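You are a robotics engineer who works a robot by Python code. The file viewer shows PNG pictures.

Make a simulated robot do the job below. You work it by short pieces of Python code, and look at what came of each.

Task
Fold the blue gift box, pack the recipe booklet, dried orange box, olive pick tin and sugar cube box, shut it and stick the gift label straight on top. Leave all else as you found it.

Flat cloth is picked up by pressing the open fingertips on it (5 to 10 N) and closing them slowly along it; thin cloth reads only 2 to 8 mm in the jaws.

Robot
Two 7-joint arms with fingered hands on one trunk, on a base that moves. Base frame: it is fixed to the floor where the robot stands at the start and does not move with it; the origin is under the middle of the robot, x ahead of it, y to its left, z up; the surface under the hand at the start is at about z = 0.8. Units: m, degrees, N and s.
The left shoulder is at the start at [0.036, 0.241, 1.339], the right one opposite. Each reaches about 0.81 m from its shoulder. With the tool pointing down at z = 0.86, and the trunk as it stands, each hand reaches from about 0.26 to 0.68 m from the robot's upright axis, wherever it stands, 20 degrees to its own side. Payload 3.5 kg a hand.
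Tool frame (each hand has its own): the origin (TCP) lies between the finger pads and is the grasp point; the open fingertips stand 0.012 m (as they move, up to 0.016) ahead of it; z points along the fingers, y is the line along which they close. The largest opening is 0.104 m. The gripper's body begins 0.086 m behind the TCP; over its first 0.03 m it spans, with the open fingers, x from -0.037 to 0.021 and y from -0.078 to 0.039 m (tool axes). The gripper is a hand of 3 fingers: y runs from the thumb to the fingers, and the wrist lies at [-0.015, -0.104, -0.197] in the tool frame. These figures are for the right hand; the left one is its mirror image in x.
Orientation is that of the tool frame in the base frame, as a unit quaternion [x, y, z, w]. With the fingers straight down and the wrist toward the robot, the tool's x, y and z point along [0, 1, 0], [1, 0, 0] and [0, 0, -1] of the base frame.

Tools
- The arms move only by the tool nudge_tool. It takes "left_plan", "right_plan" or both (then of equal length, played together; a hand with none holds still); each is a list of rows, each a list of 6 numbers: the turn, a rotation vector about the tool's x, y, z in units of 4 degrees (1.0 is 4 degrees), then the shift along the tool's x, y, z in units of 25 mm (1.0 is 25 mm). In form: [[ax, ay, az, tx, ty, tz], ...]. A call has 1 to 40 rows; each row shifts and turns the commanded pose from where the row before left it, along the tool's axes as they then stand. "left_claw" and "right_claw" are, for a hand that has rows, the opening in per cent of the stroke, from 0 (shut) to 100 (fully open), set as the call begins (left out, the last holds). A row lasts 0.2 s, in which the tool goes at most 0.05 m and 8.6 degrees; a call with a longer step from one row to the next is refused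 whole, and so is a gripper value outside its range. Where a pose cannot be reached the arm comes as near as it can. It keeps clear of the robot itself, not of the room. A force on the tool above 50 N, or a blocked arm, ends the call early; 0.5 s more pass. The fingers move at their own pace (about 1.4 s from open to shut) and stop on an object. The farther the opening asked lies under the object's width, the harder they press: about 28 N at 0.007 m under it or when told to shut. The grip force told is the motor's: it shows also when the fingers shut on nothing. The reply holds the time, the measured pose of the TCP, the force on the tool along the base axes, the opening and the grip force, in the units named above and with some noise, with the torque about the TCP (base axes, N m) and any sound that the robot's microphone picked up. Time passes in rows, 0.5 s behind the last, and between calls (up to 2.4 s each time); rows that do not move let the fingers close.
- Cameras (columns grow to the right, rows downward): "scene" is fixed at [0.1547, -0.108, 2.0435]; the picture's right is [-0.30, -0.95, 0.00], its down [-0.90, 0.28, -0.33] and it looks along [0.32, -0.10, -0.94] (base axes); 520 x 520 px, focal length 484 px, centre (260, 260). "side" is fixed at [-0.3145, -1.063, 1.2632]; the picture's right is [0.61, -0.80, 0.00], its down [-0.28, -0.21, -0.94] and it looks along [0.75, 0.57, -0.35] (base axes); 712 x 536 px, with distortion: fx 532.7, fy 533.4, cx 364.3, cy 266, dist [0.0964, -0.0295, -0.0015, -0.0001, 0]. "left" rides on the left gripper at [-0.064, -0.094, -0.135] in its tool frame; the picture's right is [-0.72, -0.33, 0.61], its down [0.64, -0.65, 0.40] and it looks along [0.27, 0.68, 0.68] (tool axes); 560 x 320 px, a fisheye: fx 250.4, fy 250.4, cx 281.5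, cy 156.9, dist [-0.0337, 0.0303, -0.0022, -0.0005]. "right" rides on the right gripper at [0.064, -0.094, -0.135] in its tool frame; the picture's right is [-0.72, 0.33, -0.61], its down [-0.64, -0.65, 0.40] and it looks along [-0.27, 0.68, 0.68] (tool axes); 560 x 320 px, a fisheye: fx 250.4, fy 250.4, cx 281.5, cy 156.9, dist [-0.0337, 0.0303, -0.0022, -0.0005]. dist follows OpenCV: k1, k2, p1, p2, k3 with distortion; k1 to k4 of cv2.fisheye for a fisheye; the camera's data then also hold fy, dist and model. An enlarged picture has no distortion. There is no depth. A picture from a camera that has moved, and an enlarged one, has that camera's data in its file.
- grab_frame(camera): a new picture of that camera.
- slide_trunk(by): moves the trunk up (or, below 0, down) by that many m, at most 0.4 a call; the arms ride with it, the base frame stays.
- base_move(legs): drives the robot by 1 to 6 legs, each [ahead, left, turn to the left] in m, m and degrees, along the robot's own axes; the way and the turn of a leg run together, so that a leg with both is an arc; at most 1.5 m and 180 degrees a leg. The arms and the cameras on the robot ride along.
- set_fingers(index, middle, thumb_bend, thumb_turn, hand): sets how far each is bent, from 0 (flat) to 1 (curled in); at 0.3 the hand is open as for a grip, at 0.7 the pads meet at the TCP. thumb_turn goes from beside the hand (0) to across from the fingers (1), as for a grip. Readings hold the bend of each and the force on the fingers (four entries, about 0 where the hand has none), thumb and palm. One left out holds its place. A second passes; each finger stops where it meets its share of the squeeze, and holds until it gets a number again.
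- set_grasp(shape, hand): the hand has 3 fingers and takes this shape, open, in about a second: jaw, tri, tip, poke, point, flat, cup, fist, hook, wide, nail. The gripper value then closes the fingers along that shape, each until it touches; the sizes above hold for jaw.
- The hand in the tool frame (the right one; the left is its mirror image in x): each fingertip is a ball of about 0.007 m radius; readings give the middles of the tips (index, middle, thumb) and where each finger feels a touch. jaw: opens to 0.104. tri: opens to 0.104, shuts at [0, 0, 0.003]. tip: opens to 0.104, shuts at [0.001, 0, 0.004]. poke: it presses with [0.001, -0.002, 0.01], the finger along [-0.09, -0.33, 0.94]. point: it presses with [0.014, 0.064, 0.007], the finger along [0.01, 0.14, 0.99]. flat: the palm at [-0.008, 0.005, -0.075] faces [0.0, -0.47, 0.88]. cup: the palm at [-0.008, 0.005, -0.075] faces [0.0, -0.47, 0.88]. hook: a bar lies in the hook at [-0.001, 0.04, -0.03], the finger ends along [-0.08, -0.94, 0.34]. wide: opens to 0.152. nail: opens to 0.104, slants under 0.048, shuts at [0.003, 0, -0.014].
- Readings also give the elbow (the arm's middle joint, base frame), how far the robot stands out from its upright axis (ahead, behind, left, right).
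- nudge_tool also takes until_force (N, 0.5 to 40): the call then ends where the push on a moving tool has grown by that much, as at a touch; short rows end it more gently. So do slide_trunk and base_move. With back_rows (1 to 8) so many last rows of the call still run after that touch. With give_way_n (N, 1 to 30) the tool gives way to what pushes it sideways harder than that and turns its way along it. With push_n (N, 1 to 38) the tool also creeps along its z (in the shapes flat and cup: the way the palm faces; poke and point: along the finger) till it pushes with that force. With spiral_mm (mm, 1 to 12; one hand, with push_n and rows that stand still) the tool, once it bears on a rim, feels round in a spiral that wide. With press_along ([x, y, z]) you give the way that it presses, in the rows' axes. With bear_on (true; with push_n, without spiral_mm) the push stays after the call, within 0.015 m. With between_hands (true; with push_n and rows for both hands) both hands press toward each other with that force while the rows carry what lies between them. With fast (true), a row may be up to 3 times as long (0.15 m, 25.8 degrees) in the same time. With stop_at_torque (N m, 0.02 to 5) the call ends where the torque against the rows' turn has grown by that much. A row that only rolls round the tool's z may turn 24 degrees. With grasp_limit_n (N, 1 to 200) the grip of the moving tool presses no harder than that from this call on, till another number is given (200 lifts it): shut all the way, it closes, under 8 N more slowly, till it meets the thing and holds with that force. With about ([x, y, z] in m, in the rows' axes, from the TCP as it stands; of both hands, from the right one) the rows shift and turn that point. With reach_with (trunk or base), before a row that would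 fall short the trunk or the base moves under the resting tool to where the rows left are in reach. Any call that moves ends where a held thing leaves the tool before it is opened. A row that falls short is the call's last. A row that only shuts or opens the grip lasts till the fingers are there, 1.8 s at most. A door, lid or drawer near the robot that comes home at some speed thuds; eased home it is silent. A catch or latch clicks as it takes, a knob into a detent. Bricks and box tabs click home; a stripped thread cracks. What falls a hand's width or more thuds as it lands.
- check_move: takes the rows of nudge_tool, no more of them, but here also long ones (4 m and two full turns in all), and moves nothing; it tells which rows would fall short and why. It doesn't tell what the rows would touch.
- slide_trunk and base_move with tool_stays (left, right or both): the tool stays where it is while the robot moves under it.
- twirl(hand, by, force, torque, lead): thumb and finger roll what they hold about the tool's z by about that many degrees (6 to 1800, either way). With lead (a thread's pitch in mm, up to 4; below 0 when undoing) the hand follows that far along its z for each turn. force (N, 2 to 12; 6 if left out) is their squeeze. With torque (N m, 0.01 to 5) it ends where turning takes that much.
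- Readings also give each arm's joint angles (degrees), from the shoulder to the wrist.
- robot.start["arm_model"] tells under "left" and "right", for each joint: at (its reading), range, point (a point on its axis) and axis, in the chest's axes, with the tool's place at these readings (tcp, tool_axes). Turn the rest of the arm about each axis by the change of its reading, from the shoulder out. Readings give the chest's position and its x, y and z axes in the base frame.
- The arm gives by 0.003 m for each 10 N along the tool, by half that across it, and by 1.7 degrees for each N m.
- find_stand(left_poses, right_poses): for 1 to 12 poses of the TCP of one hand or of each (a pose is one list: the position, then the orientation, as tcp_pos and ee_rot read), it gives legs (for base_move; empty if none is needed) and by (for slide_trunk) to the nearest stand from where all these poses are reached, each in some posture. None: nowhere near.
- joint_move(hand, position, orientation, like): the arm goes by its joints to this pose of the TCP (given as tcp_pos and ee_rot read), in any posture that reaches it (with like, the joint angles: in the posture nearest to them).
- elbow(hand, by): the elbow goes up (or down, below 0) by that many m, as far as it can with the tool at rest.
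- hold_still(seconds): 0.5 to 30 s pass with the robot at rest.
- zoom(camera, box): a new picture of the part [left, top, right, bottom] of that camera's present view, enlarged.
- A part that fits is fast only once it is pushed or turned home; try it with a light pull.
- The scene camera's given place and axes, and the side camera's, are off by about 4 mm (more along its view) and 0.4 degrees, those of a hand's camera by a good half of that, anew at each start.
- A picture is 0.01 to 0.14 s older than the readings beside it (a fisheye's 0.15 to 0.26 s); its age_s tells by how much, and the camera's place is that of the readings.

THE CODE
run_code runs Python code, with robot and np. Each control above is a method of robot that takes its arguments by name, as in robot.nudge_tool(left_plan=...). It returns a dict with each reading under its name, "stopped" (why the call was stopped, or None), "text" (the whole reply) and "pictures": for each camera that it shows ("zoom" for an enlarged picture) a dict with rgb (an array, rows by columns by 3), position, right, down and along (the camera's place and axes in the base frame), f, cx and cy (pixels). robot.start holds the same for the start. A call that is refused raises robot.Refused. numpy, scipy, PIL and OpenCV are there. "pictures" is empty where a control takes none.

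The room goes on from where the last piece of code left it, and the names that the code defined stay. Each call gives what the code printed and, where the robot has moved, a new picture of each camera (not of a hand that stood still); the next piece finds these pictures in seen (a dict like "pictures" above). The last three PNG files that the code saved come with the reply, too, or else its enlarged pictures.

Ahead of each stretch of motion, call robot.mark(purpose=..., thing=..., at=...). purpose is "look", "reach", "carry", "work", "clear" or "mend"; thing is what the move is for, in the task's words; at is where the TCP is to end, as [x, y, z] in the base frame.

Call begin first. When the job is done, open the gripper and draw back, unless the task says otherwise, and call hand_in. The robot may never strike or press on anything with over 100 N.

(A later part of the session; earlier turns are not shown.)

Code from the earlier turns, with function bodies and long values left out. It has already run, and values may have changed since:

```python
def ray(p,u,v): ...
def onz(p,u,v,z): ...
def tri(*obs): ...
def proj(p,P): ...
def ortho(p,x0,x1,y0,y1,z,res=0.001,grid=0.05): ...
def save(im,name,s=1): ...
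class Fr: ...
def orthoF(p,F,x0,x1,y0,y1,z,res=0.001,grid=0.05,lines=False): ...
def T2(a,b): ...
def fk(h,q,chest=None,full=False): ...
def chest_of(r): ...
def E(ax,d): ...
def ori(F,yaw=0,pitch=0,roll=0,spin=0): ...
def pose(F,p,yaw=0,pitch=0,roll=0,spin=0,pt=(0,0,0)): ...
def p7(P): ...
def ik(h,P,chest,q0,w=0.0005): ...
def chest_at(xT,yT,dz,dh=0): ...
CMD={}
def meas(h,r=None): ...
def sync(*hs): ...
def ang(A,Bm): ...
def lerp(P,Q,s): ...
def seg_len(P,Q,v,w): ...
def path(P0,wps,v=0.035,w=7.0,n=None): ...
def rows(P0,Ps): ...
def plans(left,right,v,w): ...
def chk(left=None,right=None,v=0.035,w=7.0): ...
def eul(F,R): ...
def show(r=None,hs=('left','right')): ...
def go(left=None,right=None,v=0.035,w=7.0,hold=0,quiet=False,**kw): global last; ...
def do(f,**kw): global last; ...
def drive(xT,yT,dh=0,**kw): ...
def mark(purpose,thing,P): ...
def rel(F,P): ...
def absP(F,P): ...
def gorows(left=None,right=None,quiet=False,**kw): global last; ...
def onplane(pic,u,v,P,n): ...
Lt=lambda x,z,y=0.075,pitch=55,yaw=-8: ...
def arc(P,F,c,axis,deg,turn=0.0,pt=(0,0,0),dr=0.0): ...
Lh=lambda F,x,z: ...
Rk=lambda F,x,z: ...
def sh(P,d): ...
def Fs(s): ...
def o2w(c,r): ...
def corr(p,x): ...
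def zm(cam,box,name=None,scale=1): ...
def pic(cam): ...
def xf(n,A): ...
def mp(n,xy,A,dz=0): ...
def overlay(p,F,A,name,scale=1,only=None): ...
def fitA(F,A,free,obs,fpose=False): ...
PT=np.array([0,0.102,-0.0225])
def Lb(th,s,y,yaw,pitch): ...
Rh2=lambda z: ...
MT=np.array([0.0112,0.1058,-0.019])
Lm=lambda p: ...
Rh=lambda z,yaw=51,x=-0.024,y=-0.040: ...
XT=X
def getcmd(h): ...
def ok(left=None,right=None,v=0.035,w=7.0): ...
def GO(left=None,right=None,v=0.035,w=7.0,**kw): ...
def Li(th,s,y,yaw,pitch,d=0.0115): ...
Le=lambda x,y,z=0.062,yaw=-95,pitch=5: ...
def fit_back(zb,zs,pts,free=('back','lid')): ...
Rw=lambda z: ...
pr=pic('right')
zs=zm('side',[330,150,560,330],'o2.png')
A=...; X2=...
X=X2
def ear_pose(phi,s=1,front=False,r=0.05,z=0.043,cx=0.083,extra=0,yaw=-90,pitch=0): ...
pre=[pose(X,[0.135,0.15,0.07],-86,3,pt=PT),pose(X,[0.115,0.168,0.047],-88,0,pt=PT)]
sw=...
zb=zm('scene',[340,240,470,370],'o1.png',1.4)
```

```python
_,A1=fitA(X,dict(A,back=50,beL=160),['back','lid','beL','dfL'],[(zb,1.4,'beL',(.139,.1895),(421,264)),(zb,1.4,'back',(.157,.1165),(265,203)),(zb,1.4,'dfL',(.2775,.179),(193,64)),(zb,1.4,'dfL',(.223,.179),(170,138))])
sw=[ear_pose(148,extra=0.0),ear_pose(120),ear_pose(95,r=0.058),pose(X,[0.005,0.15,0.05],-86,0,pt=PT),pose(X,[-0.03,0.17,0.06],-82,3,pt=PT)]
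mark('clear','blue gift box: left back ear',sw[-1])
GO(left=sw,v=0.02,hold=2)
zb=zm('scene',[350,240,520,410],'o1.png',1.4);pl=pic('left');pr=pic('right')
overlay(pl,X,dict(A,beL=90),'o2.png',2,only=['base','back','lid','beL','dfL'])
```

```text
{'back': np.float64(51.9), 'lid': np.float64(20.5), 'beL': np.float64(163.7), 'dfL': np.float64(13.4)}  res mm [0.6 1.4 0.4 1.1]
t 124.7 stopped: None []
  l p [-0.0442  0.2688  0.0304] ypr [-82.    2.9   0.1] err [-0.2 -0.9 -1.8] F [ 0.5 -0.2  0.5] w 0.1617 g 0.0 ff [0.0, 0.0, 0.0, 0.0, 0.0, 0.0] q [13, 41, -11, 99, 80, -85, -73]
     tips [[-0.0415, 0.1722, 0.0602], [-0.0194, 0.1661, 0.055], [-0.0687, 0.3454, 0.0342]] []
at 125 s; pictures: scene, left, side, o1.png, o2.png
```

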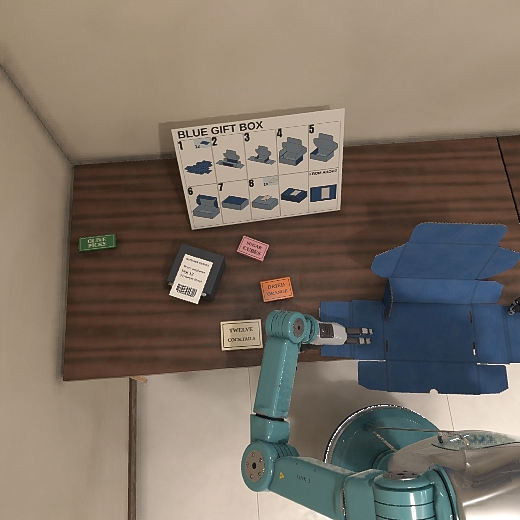

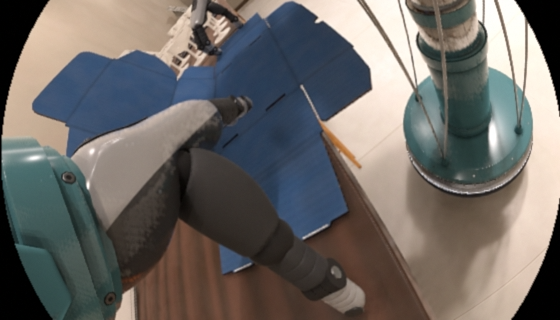

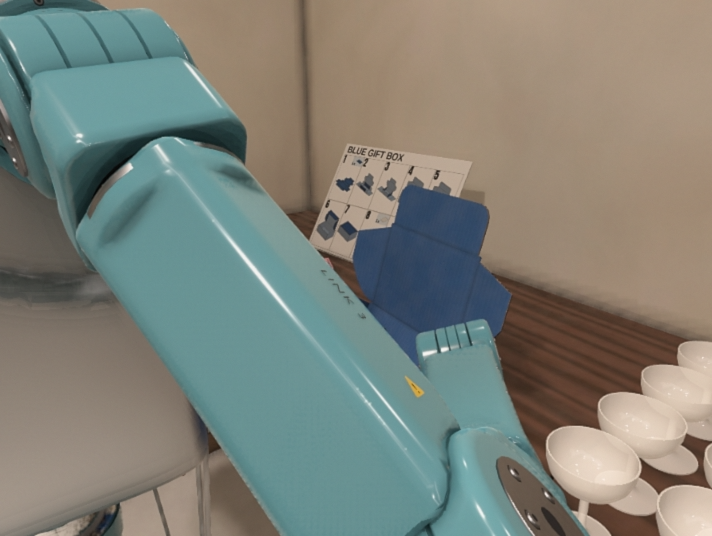

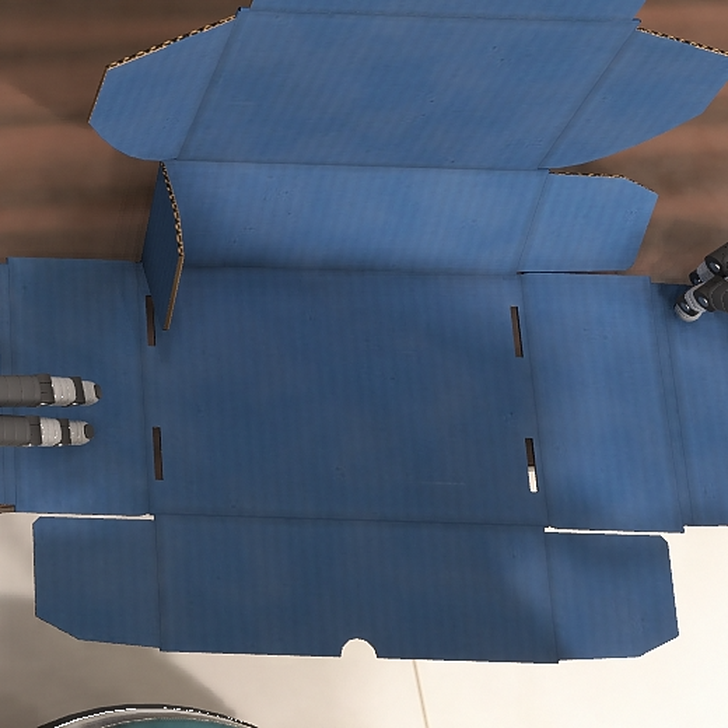

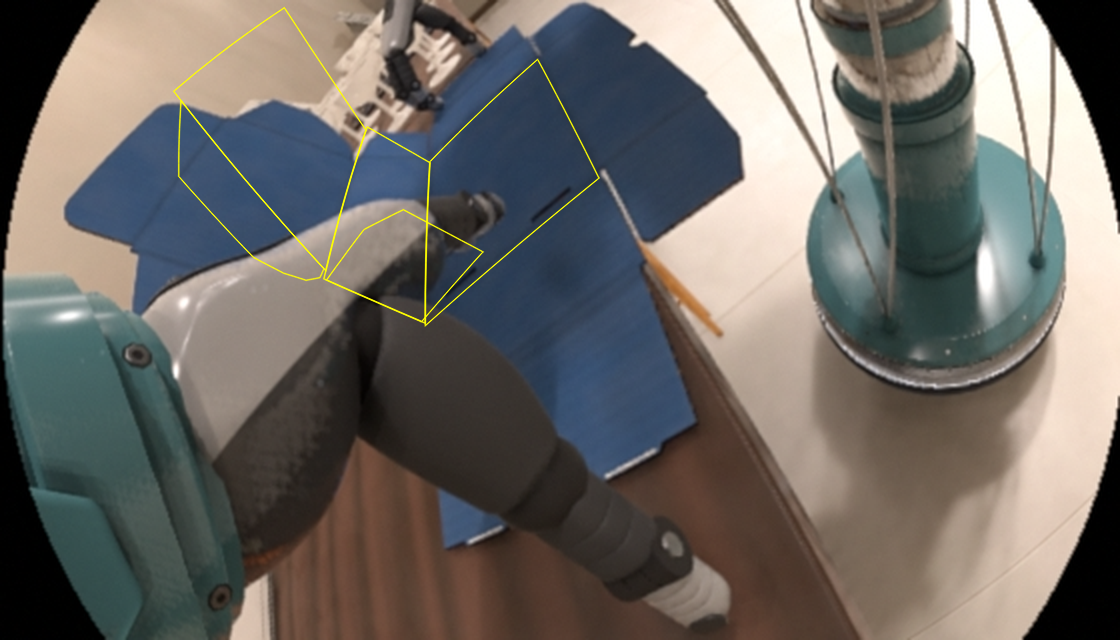

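```python
X2,A=fitA(X,dict(A,back=58,beL=90),['back','lid','beL','dfL','beR'],[(zb,1.4,'base',(.041,-.113),(517,332)),(zb,1.4,'base',(.041,.113),(151,320)),(zb,1.4,'base',(-.041,.113),(158,453)),(zb,1.4,'base',(-.041,-.113),(532,465)),(zb,1.4,'beL',(.139,.1895),(183,257)),(zb,1.4,'beL',(.081,.1895),(169,329)),(zb,1.4,'back',(.157,.1165),(164,161)),(zb,1.4,'back',(.157,-.1165),(550,171)),(zb,1.4,'dfL',(.2775,.179),(109,69)),(zb,1.4,'lid',(.309,.1085),(242,9)),(zb,1.4,'lid',(.309,-.1085),(641,19)),(zb,1.4,'beR',(.139,-.1895),(657,195))],True)
X=X2;FR=X;print(X.deg-XT.deg,XT.l(X.o))
print([X.l(XT.w([-0.045,y,0])).round(3) for y in(-0.3,0,0.12,0.2,0.29)])
```

```text
{'back': np.float64(52.5), 'lid': np.float64(22.4), 'beL': np.float64(90.6), 'dfL': np.float64(17.2), 'beR': np.float64(-3.8)} [-1.9 -1.   0.2] res mm [0.2 0.2 0.5 0.1 1.  2.7 1.5 0.5 0.4 0.7 0.8 0.8]
-6.34410876776302 [ 0.00857114 -0.00623665  0.        ]
[array([-0.021, -0.298,  0.   ]), array([-0.054,  0.   ,  0.   ]), array([-0.067,  0.12 ,  0.   ]), array([-0.076,  0.199,  0.   ]), array([-0.086,  0.289,  0.   ])]
at 125 s; pictures: none, as the robot has not moved
```

```python
for h in('left','right'): CMD[h]=getcmd(h)
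e0=XT.l(X.w([0.072+0.017,0.245,0]));print(e0)
Lm=lambda p:pose(XT,p,-68,-12,pt=MT)
Rb=lambda F,z:pose(F,[0.018,-0.024,z],76,0.9,-3)
mark('work','blue gift box',Lm([0.073,0.238,0.007]))
GO(left=[Lm([e0[0]-0.02,e0[1],0.045]),Lm([e0[0],e0[1],0.025]),(Lm([e0[0],e0[1],0.012]),0.008)],right=[(sh(CMD['right'],[0,0,0.03]),0.015),pose(X,[0.0,-0.12,0.04],55,0.9,-3),Rb(XT,0.012)],v=0.03,right_claw=100)
go(left=[Lm([e0[0],e0[1],0.002])],v=0.003,until_force=1.5)
CMD['left']=getcmd('left');zt=XT.l(CMD['left'][0]+CMD['left'][1]@MT)[2];print(zt)
GO(left=[Lm([e0[0]-0.004,e0[1],zt-0.0015]),Lm([0.072,0.238,zt-0.0015])],v=0.007)
zb=zm('scene',[350,250,520,420],'o1.png',1.4)
```

```text
[0.1240985  0.22742857 0.        ]
t 127.7 stopped: None []
  l p [0.0277 0.333  0.0149] ypr [-61.8 -11.9  -0. ] err [-0.5 -1.3 -0.5] F [-0.   0.1 -0.3] w 0.1621 g 0.0 ff [0.0, 0.1, 0.1, 0.0, 0.1, 0.0] q [26, 39, -17, 86, 63, -82, -56]
     tips [[0.0639, 0.2388, 0.0207], [0.0877, 0.2427, 0.0119], [-0.0199, 0.3933, 0.0388]] []
  r p [ 0.0091 -0.0175  0.0128] ypr [82.4  1.  -3.2] err [-2.2 -0.8  0.8] F [-0.2 -0.3 -0.5] w 0.1517 g 0.1 ff [0.1, 0.0, 0.0, 0.1, 0.0, 0.0] q [41, 28, -64, 101, 53, -56, -21]
     tips [[0.0126, 0.0652, 0.0286], [0.0298, 0.0631, 0.0283], [-0.0031, -0.1014, 0.026]] []
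t 129.2 stopped: stopped in row 4 (left hand): the force on the tool changed by as much as was asked; the commanded pose now lies on the row's line, as far along as the tool got []
  l p [0.0283 0.3338 0.0079] ypr [-61.8 -11.6  -0.1] err [0. 0. 0.] F [1.2 0.1 2.2] w 0.1616 g 0.9 ff [0.0, 1.7, 0.0, 0.0, 0.1, 0.1] q [26, 38, -17, 85, 63, -81, -57]
     tips [[0.0653, 0.2401, 0.0131], [0.0876, 0.2436, 0.0058], [-0.0193, 0.3941, 0.0315]] [('left_touch', [None, [0.0106, 0.1069, -0.0145], None])]
0.00471042275215816
t 131.3 stopped: None []
  l p [-0.0256  0.3395  0.0077] ypr [-61.7 -11.5  -0.1] err [-0.8  0.6  1.1] F [ 1.2 -0.1  3.3] w 0.1609 g 1.7 ff [0.1, 3.0, 0.0, 0.0, 0.0, 0.0] q [14, 44, -12, 97, 65, -79, -54]
     tips [[0.012, 0.2468, 0.0137], [0.0367, 0.2481, 0.0074], [-0.0734, 0.3999, 0.0311]] [('left_touch', [None, [0.0072, 0.1072, -0.0166], None])]
at 131 s; pictures: scene, right, left, side, o1.png
```

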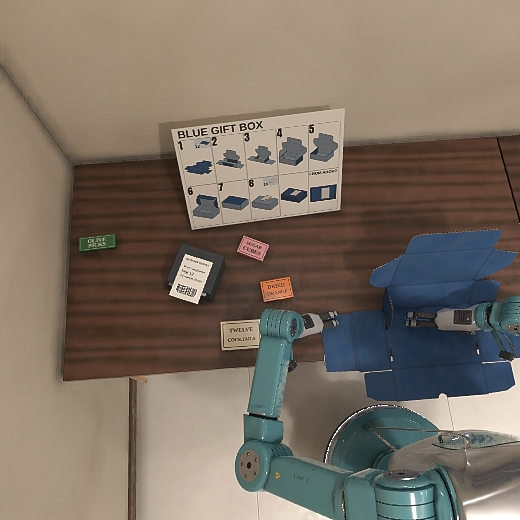

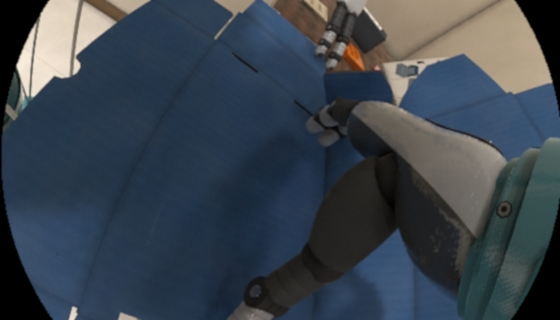

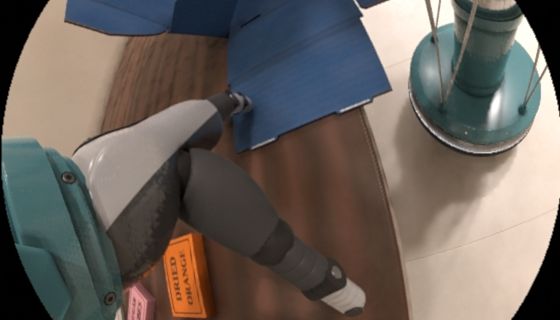

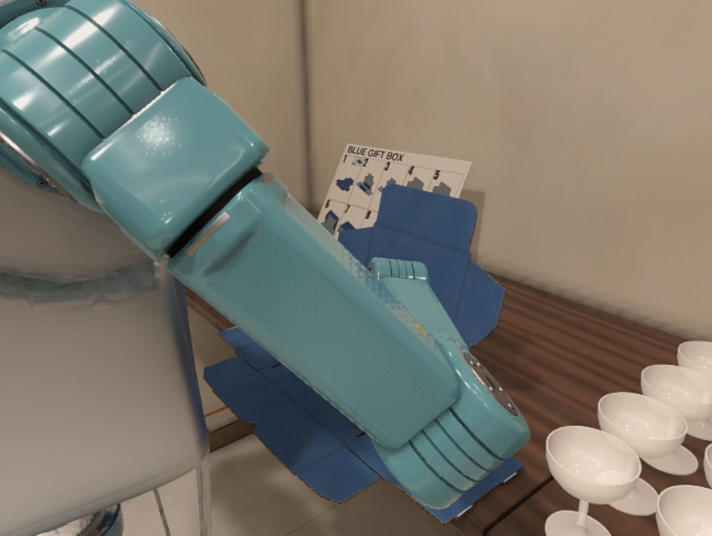

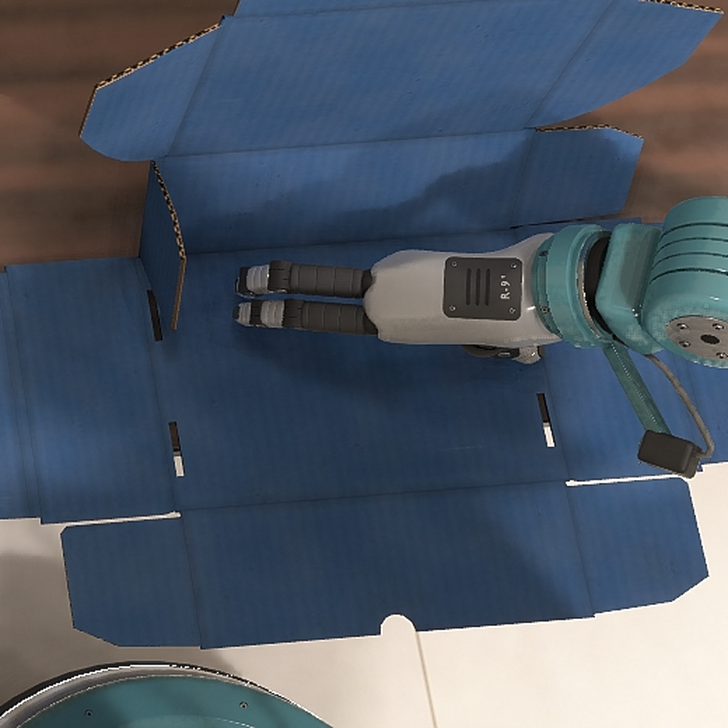

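```python
X2,A=fitA(X,A,['back','beL','lid'],[(zb,1.4,'base',(.041,.113),(155,315)),(zb,1.4,'base',(-.041,.113),(177,449)),(zb,1.4,'base',(-.041,-.113),(546,420)),(zb,1.4,'beL',(.139,.1895),(184,259)),(zb,1.4,'back',(.157,.1165),(153,160)),(zb,1.4,'back',(.157,-.1165),(536,129)),(zb,1.4,'lid',(.309,.1085),(224,17)),(zb,1.4,'front',(-.158,-.1165),(592,616))],True)
X=X2;FR=X;print(X.deg-XT.deg,XT.l(X.o))
def Lf(th,s=0.06,y=0.07,yaw=-62,pitch=10,d=0.0105,sg=1):
    t=np.radians(th)
    return pose(X,[-0.078-s*np.cos(t)-d*np.sin(t),sg*y,0.001+s*np.sin(t)-d*np.cos(t)],sg*yaw,pitch,pt=MT*[sg,1,1])
Lw=[(sh(CMD['left'],[0,0,0.025]),0.02),pose(X,[-0.12,0.20,0.05],-66,0,pt=MT),pose(X,[-0.185,0.145,0.01],-62,10,pt=MT),pose(X,[-0.18,0.13,-0.04],-62,14,pt=MT),pose(X,[-0.138,0.07,-0.04],-62,14,pt=MT)]
sw=[Lf(0,pitch=14),Lf(25,pitch=14),Lf(50,pitch=12),Lf(75,pitch=8),Lf(100,pitch=4),Lf(122,pitch=0),Lf(142,pitch=-2)]
print(ok(left=Lw+sw))
mark('reach','blue gift box: front wall',Lw[-1])
GO(left=Lw,right=[(Rb(X,-0.005),0.005)],v=0.035)
c=CMD['right'];gorows(right=[c]*4,push_n=18,bear_on=True);CMD['right']=getcmd('right')
```

```text
{'back': np.float64(55.2), 'beL': np.float64(90.2), 'lid': np.float64(21.8)} [-10.8  -4.3   6.2] res mm [0.6 0.7 0.4 0.9 1.6 0.7 0.1 2.6]
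-0.12352547045402495 [-0.00262912 -0.00932431  0.        ]
True
t 134.8 stopped: None []
  l p [-0.1947  0.1519 -0.0847] ypr [-62.   13.8   0.2] err [-0.8  0.6 -0.7] F [-0.2 -0.7  0.3] w 0.1609 g 0.2 ff [0.0, 0.0, 0.1, 0.0, 0.1, 0.0] q [-37, 18, -6, 114, 64, -44, -80]
     tips [[-0.1633, 0.0696, -0.0368], [-0.1392, 0.07, -0.041], [-0.2434, 0.2148, -0.096]] []
  r p [ 0.0182 -0.0254 -0.0046] ypr [76.1  0.9 -3.2] err [ 0.2 -1.4  0.4] F [ 0.1 -0.2  1.1] w 0.1517 g 0.0 ff [0.0, 0.0, 0.1, 0.1, 0.7, 0.0] q [39, 29, -64, 100, 53, -53, -23]
     tips [[0.0307, 0.0563, 0.011], [0.0476, 0.0525, 0.0108], [-0.0019, -0.1067, 0.0105]] [('right_touch', [None, None, [-0.0001, -0.0842, -0.0085]])]
t 135.9 stopped: None []
  r p [ 0.0194 -0.0242 -0.0072] ypr [76.2  0.9 -3.4] err [0. 0. 0.] F [-1.7 -3.4 18.7] w 0.1521 g 0.0 ff [0.7, 7.1, 0.0, 0.1, 10.9, 0.1] q [39, 29, -64, 99, 53, -53, -23]
     tips [[0.0321, 0.0575, 0.0088], [0.0496, 0.0549, 0.0092], [-0.0006, -0.1056, 0.0078]] [('right_touch', [[0.006, 0.0821, -0.0079], [-0.0071, 0.0872, -0.0071], [0.001, -0.0835, -0.0117]])]
at 136 s; pictures: scene, right, left, side
```

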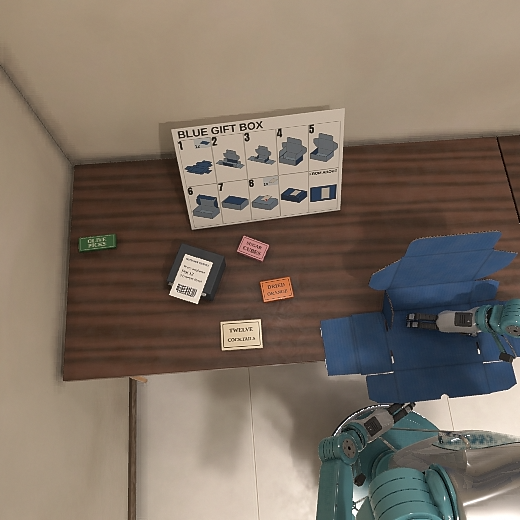

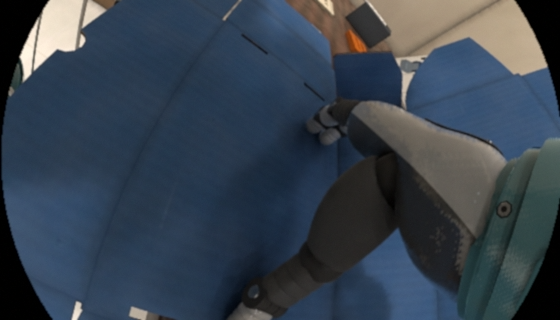

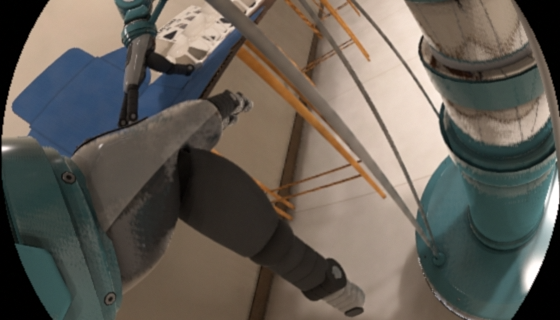

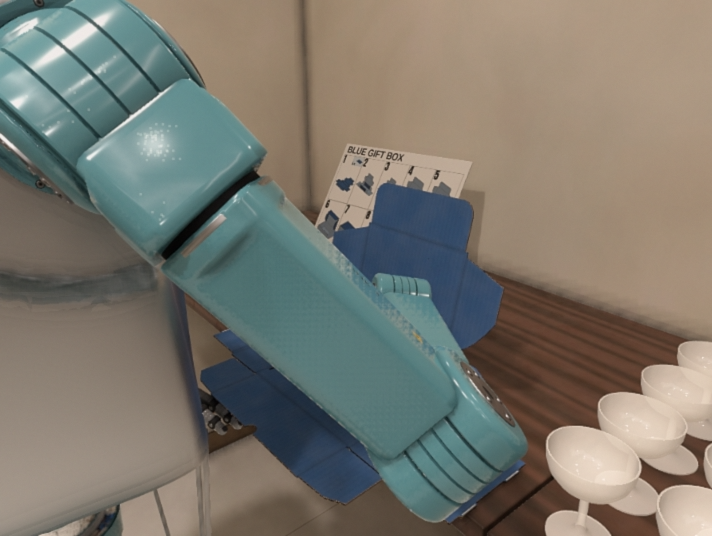

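```python
mark('work','blue gift box: front wall',sw[-1])
GO(left=sw[:-1],v=0.016,w=4)
show(hs=('right',))
GO(left=[Lf(135,pitch=-1),Lf(150,pitch=-2)],v=0.005,until_force=3)
zb=zm('scene',[350,250,520,420],'o1.png',1.4);pr=pic('right')
```

```text
t 138.6 stopped: None []
  l p [-0.1154  0.1589  0.0396] ypr [-62.7   0.    0.1] err [-0.8  0.7  1.2] F [-3.4 -0.8  0.2] w 0.1609 g 1.4 ff [0.0, 2.9, 0.0, 0.0, 0.1, 0.0] q [-17, 18, -7, 137, 39, -83, -40]
     tips [[-0.0809, 0.0683, 0.0653], [-0.0545, 0.0653, 0.066], [-0.1637, 0.2228, 0.0474]] [('left_touch', [None, [0.0142, 0.1196, -0.0256], None])]
t 138.6 stopped: None []
  r p [ 0.0193 -0.0231 -0.0059] ypr [75.6  1.  -3.6] err [2.2 1.9 9.3] F [ 0.3  0.1 17.8] w 0.1521 g 0.1 ff [0.2, 6.8, 0.1, 0.0, 10.3, 0.1] q [39, 29, -64, 99, 52, -53, -23]
     tips [[0.033, 0.0585, 0.0101], [0.0504, 0.0556, 0.0107], [-0.0017, -0.1042, 0.009]] [('right_touch', [None, [-0.0061, 0.0879, -0.0061], [0.0013, -0.0847, -0.0111]])]
t 139.8 stopped: stopped in row 4 (left hand): the force on the tool changed by as much as was asked; the commanded pose now lies on the row's line, as far along as the tool got []
  l p [-0.1094  0.1574  0.0388] ypr [-62.8   0.    0.2] err [0. 0. 0.] F [-3.1 -0.4  0.4] w 0.1609 g 1.2 ff [0.0, 3.0, 0.0, 0.0, 0.0, 0.0] q [-15, 18, -7, 136, 39, -84, -40]
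     tips [[-0.0751, 0.0668, 0.0645], [-0.0521, 0.0692, 0.0575], [-0.1575, 0.2214, 0.0465]] [('left_touch', [None, [0.0156, 0.113, -0.0181], None])]
at 140 s; pictures: scene, left, side, o1.png
```

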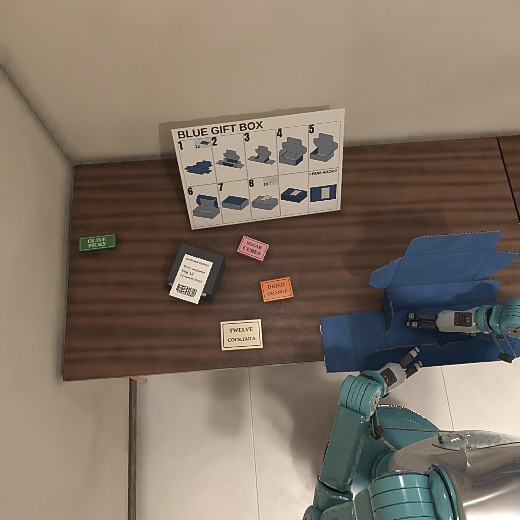

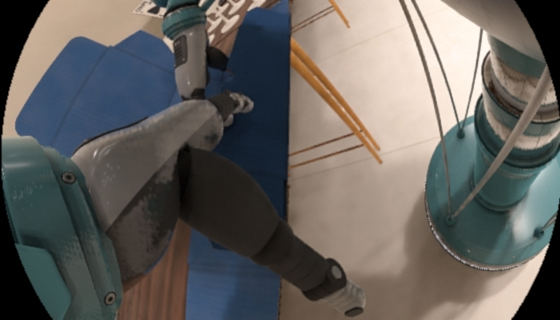

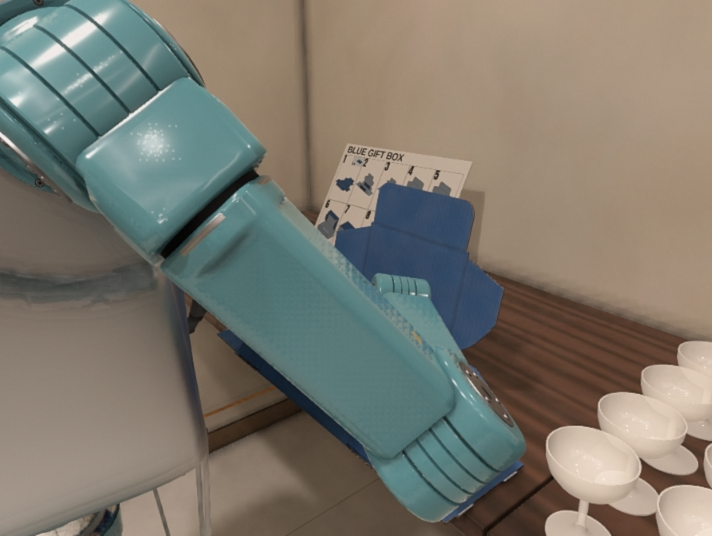

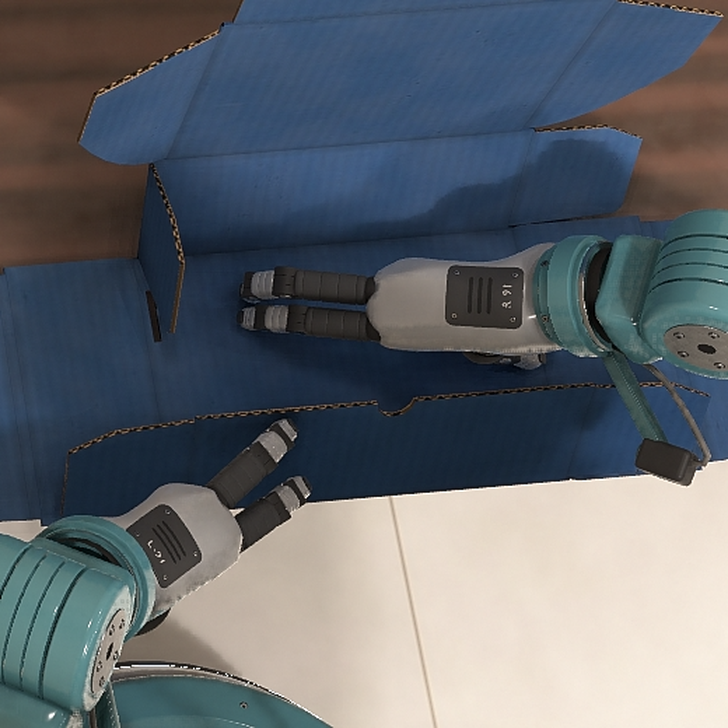

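```python
GO(left=[Lf(140,pitch=-1),Lf(152,pitch=-2)],v=0.007,hold=3)
zb=zm('scene',[350,250,520,420],'o1.png',1.4)
```

```text
t 142.0 stopped: None []
  l p [-0.0906  0.1561  0.0274] ypr [-63.1  -0.2   0.6] err [-0.8 -2.6  4.3] F [-2.9 -2.  10.7] w 0.161 g 4.8 ff [0.0, 9.3, 0.0, 0.1, 0.0, 0.1] q [-12, 17, -9, 132, 39, -82, -41]
     tips [[-0.0581, 0.0651, 0.0516], [-0.0318, 0.0646, 0.0487], [-0.1384, 0.2203, 0.0353]] [('left_touch', [None, [0.0135, 0.1116, -0.0194], None])]
at 142 s; pictures: scene, left, side, o1.png
```

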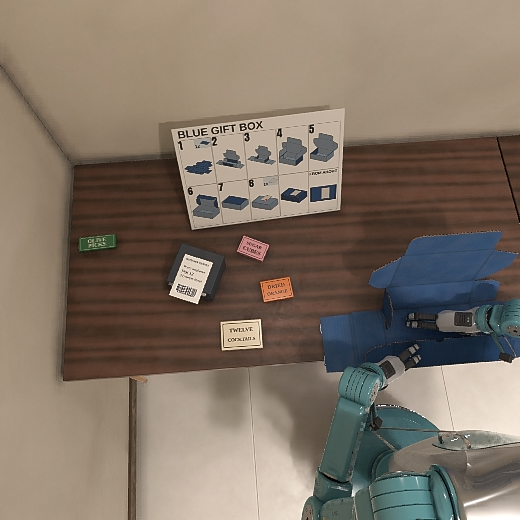

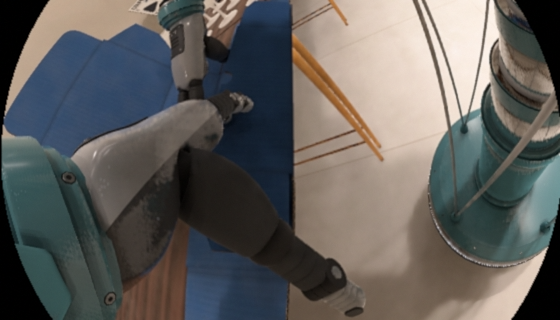

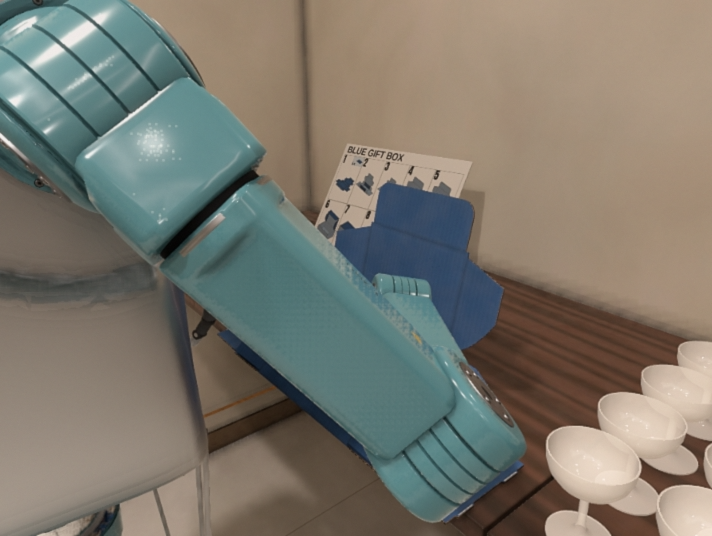

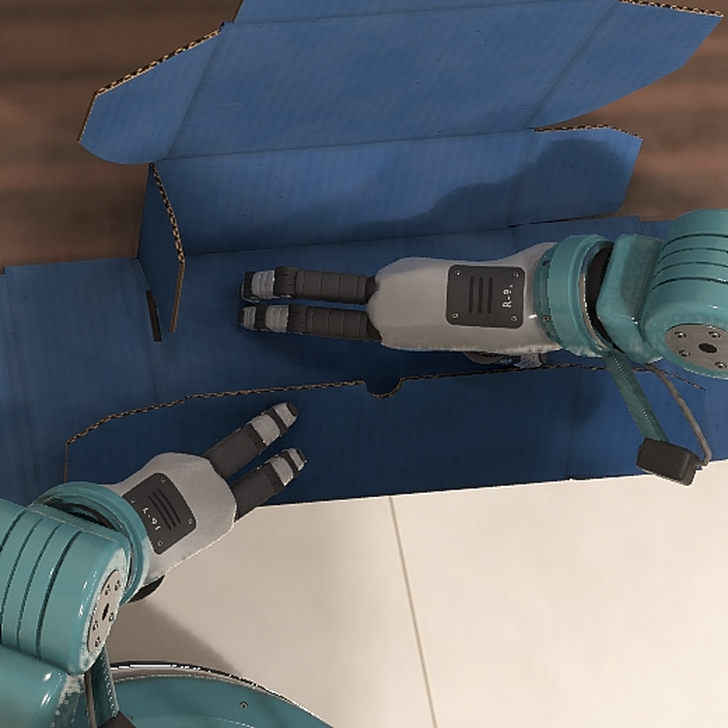

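```python
w=[(Lf(125,pitch=0),0.012),Lf(95,pitch=2),Lf(65,y=0.09,yaw=-68,pitch=2),pose(X,[-0.138,0.165,0.042],-78,0,pt=PT)]
mark('reach','blue gift box: left front ear',w[-1])
GO(left=w,v=0.022,hold=2)
zb=zm('scene',[350,260,520,430],'o1.png',1.4);pr=pic('right')
overlay(pr,X,dict(A,front=75),'o2.png',2,only=['base','front','feL','beL'])
```

```text
t 144.7 stopped: None []
  l p [-0.1596  0.2639  0.0184] ypr [-77.8  -0.1   0.2] err [-0.4 -0.9 -1.1] F [0.2 0.1 1.3] w 0.161 g 0.1 ff [0.0, 0.1, 0.0, 0.0, 0.0, 0.0] q [-30, 35, 10, 131, 67, -76, -65]
     tips [[-0.1512, 0.1677, 0.0428], [-0.1271, 0.1621, 0.0382], [-0.1895, 0.3382, 0.0263]] []
at 145 s; pictures: scene, left, side, o1.png, o2.png
```

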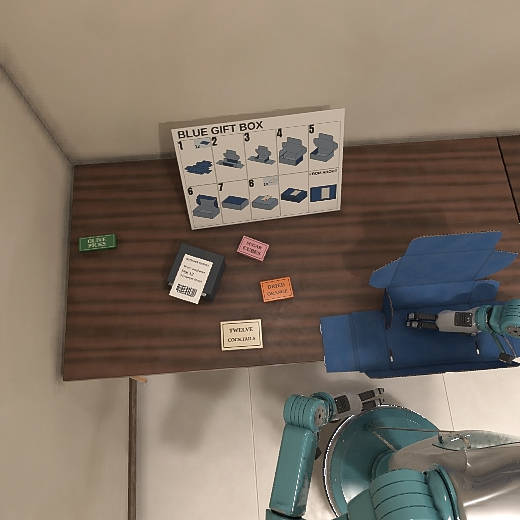

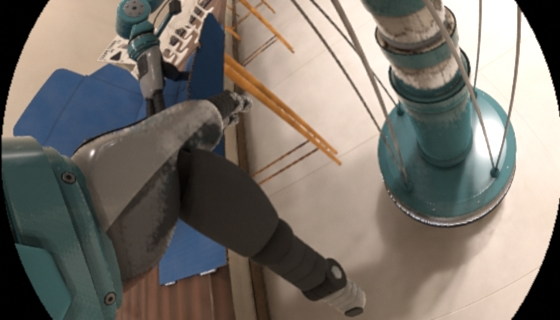

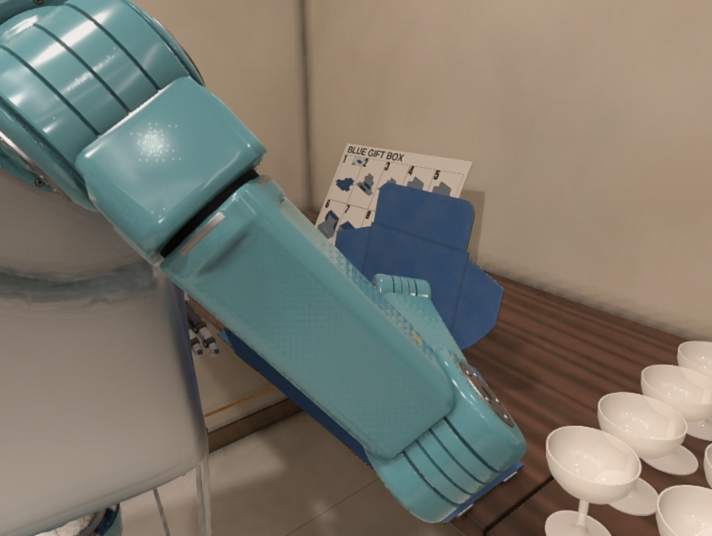

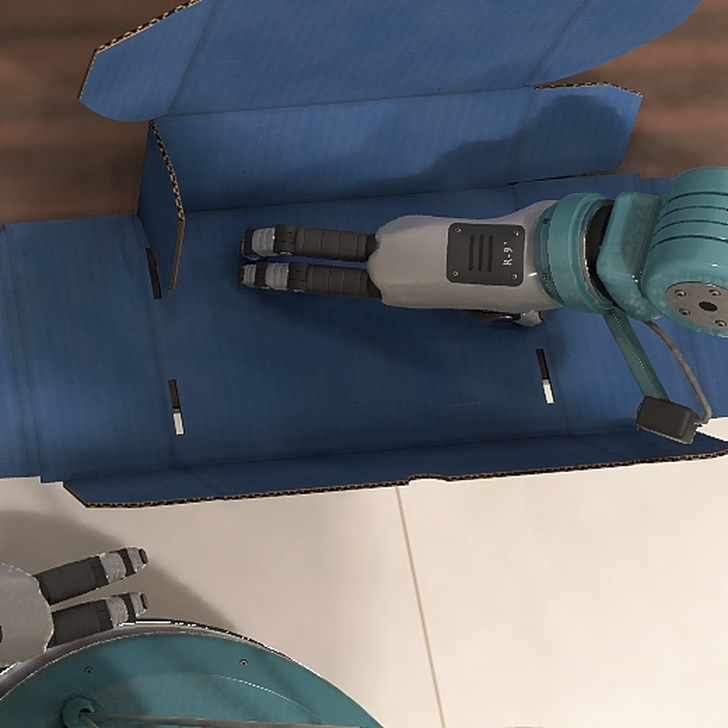

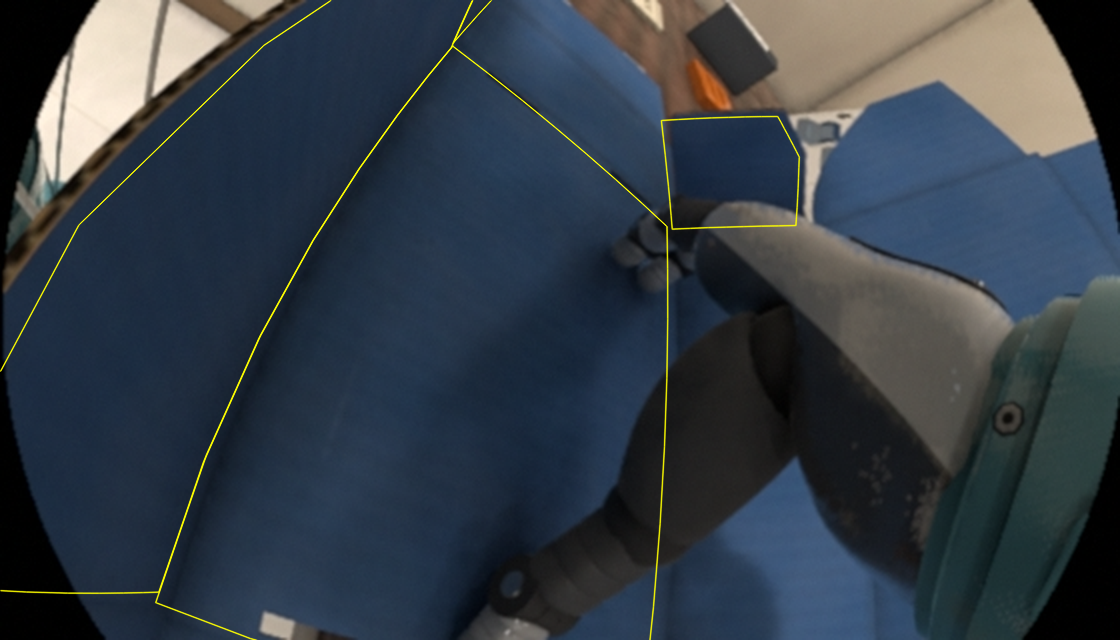

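```python
X2,A=fitA(X,dict(A,front=70),['front','feL'],[(zb,1.4,'base',(.041,.113),(154,273)),(zb,1.4,'base',(-.041,.113),(176,407)),(zb,1.4,'base',(-.041,-.113),(545,376)),(zb,1.4,'front',(-.158,.1165),(214,498)),(zb,1.4,'feL',(-.139,.1895),(88,504)),(zb,1.4,'feL',(-.081,.1895),(64,484)),(pr,2,'front',(-.158,-.04),(60,215))][:-1],True)
X=X2;FR=X;print(X.deg-XT.deg,XT.l(X.o))
ep=lambda phi,**k:ear_pose(phi,front=True,**dict(dict(z=0.04,cx=0.094,yaw=-84),**k))
sw=[ep(0,extra=-0.004,yaw=-80),ep(25,extra=-0.009,yaw=-80),ep(50,extra=-0.009),ep(75,extra=-0.006),ep(100,extra=-0.003,yaw=-86),ep(125,yaw=-88),ep(148,extra=0.005,yaw=-92),ep(166,extra=0.012,yaw=-95)]
mark('work','blue gift box: left front ear',sw[-1])
GO(left=sw,v=0.014,hold=3)
zb=zm('scene',[340,290,470,420],'o1.png',1.4)
```

```text
{'front': np.float64(71.8), 'feL': np.float64(-1.9)} [-0.4  0.6  0.1] res mm [0.6 0.5 0.8 4.8 1.6 2. ]
-0.0009400371848595768 [-0.00299545 -0.00869584  0.        ]
t 148.8 stopped: None []
  l p [-0.0668  0.1733  0.0178] ypr [-94.9  -0.1  -0. ] err [-0.9 -1.   0.3] F [0.  0.3 0.1] w 0.1653 g 0.3 ff [0.7, 0.0, 0.0, 0.1, 0.0, 0.1] q [6, 30, -18, 116, 63, -87, -63]
     tips [[-0.0853, 0.0747, 0.0465], [-0.0654, 0.0665, 0.0376], [-0.0735, 0.2531, 0.0258]] [('left_touch', [[-0.0159, 0.1021, -0.0263], None, None])]
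at 149 s; pictures: scene, left, side, o1.png
```

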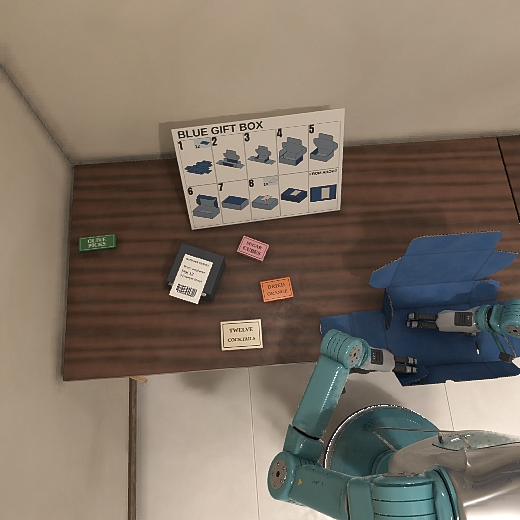

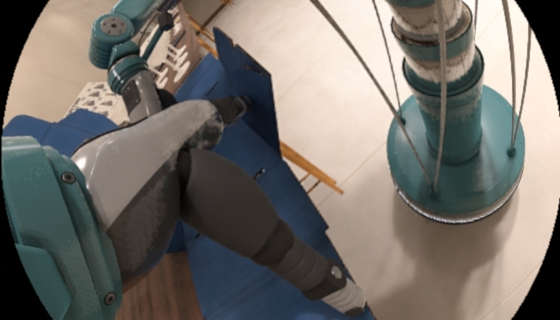

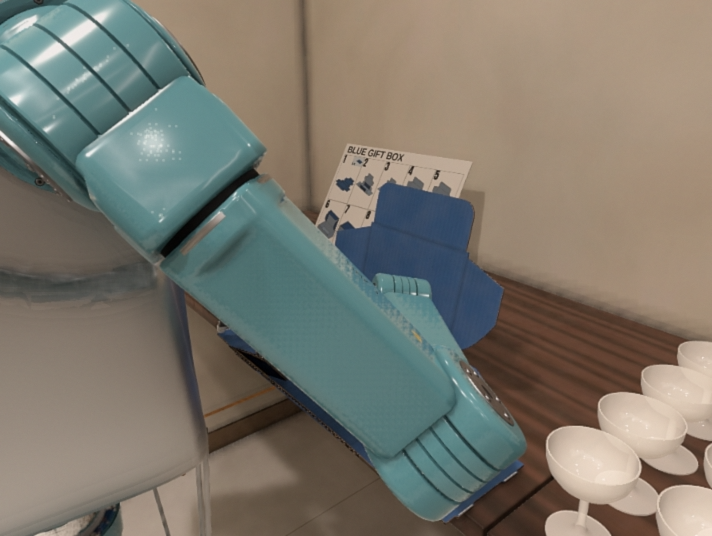

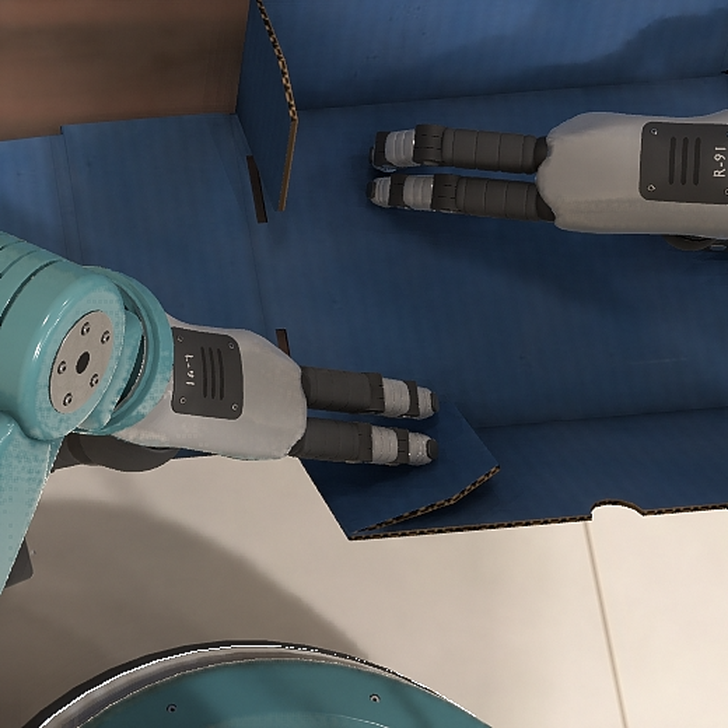

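```python
_,A1=fitA(X,dict(A,front=55,feL=160),['front','feL'],[(zb,1.4,'feL',(-.139,.1895),(499,467)),(zb,1.4,'front',(-.158,.1165),(350,538))])
sw=[ep(148,yaw=-92),ep(122,yaw=-88),ep(95,r=0.06),pose(X,[-0.03,0.16,0.045],-82,0,pt=PT),pose(X,[-0.06,0.26,0.04],-78,0,pt=PT)]
mark('clear','blue gift box: left front ear',sw[-1])
GO(left=sw,v=0.025,hold=2)
zb=zm('scene',[350,260,520,430],'o1.png',1.4);pr=pic('right')
```

```text
{'front': np.float64(54.0), 'feL': np.float64(166.7)}  res mm [0.7 0.4]
t 151.8 stopped: None []
  l p [-0.0814  0.3606  0.0162] ypr [-78.2  -0.1  -0. ] err [-0.2  0.8 -1.3] F [0.1 0.2 0.4] w 0.1609 g 0.1 ff [0.1, 0.0, 0.0, 0.0, 0.1, 0.0] q [-15, 43, 13, 108, 81, -82, -76]
     tips [[-0.0722, 0.2641, 0.041], [-0.0495, 0.2586, 0.036], [-0.1108, 0.435, 0.0242]] []
at 152 s; pictures: scene, left, side, o1.png
```

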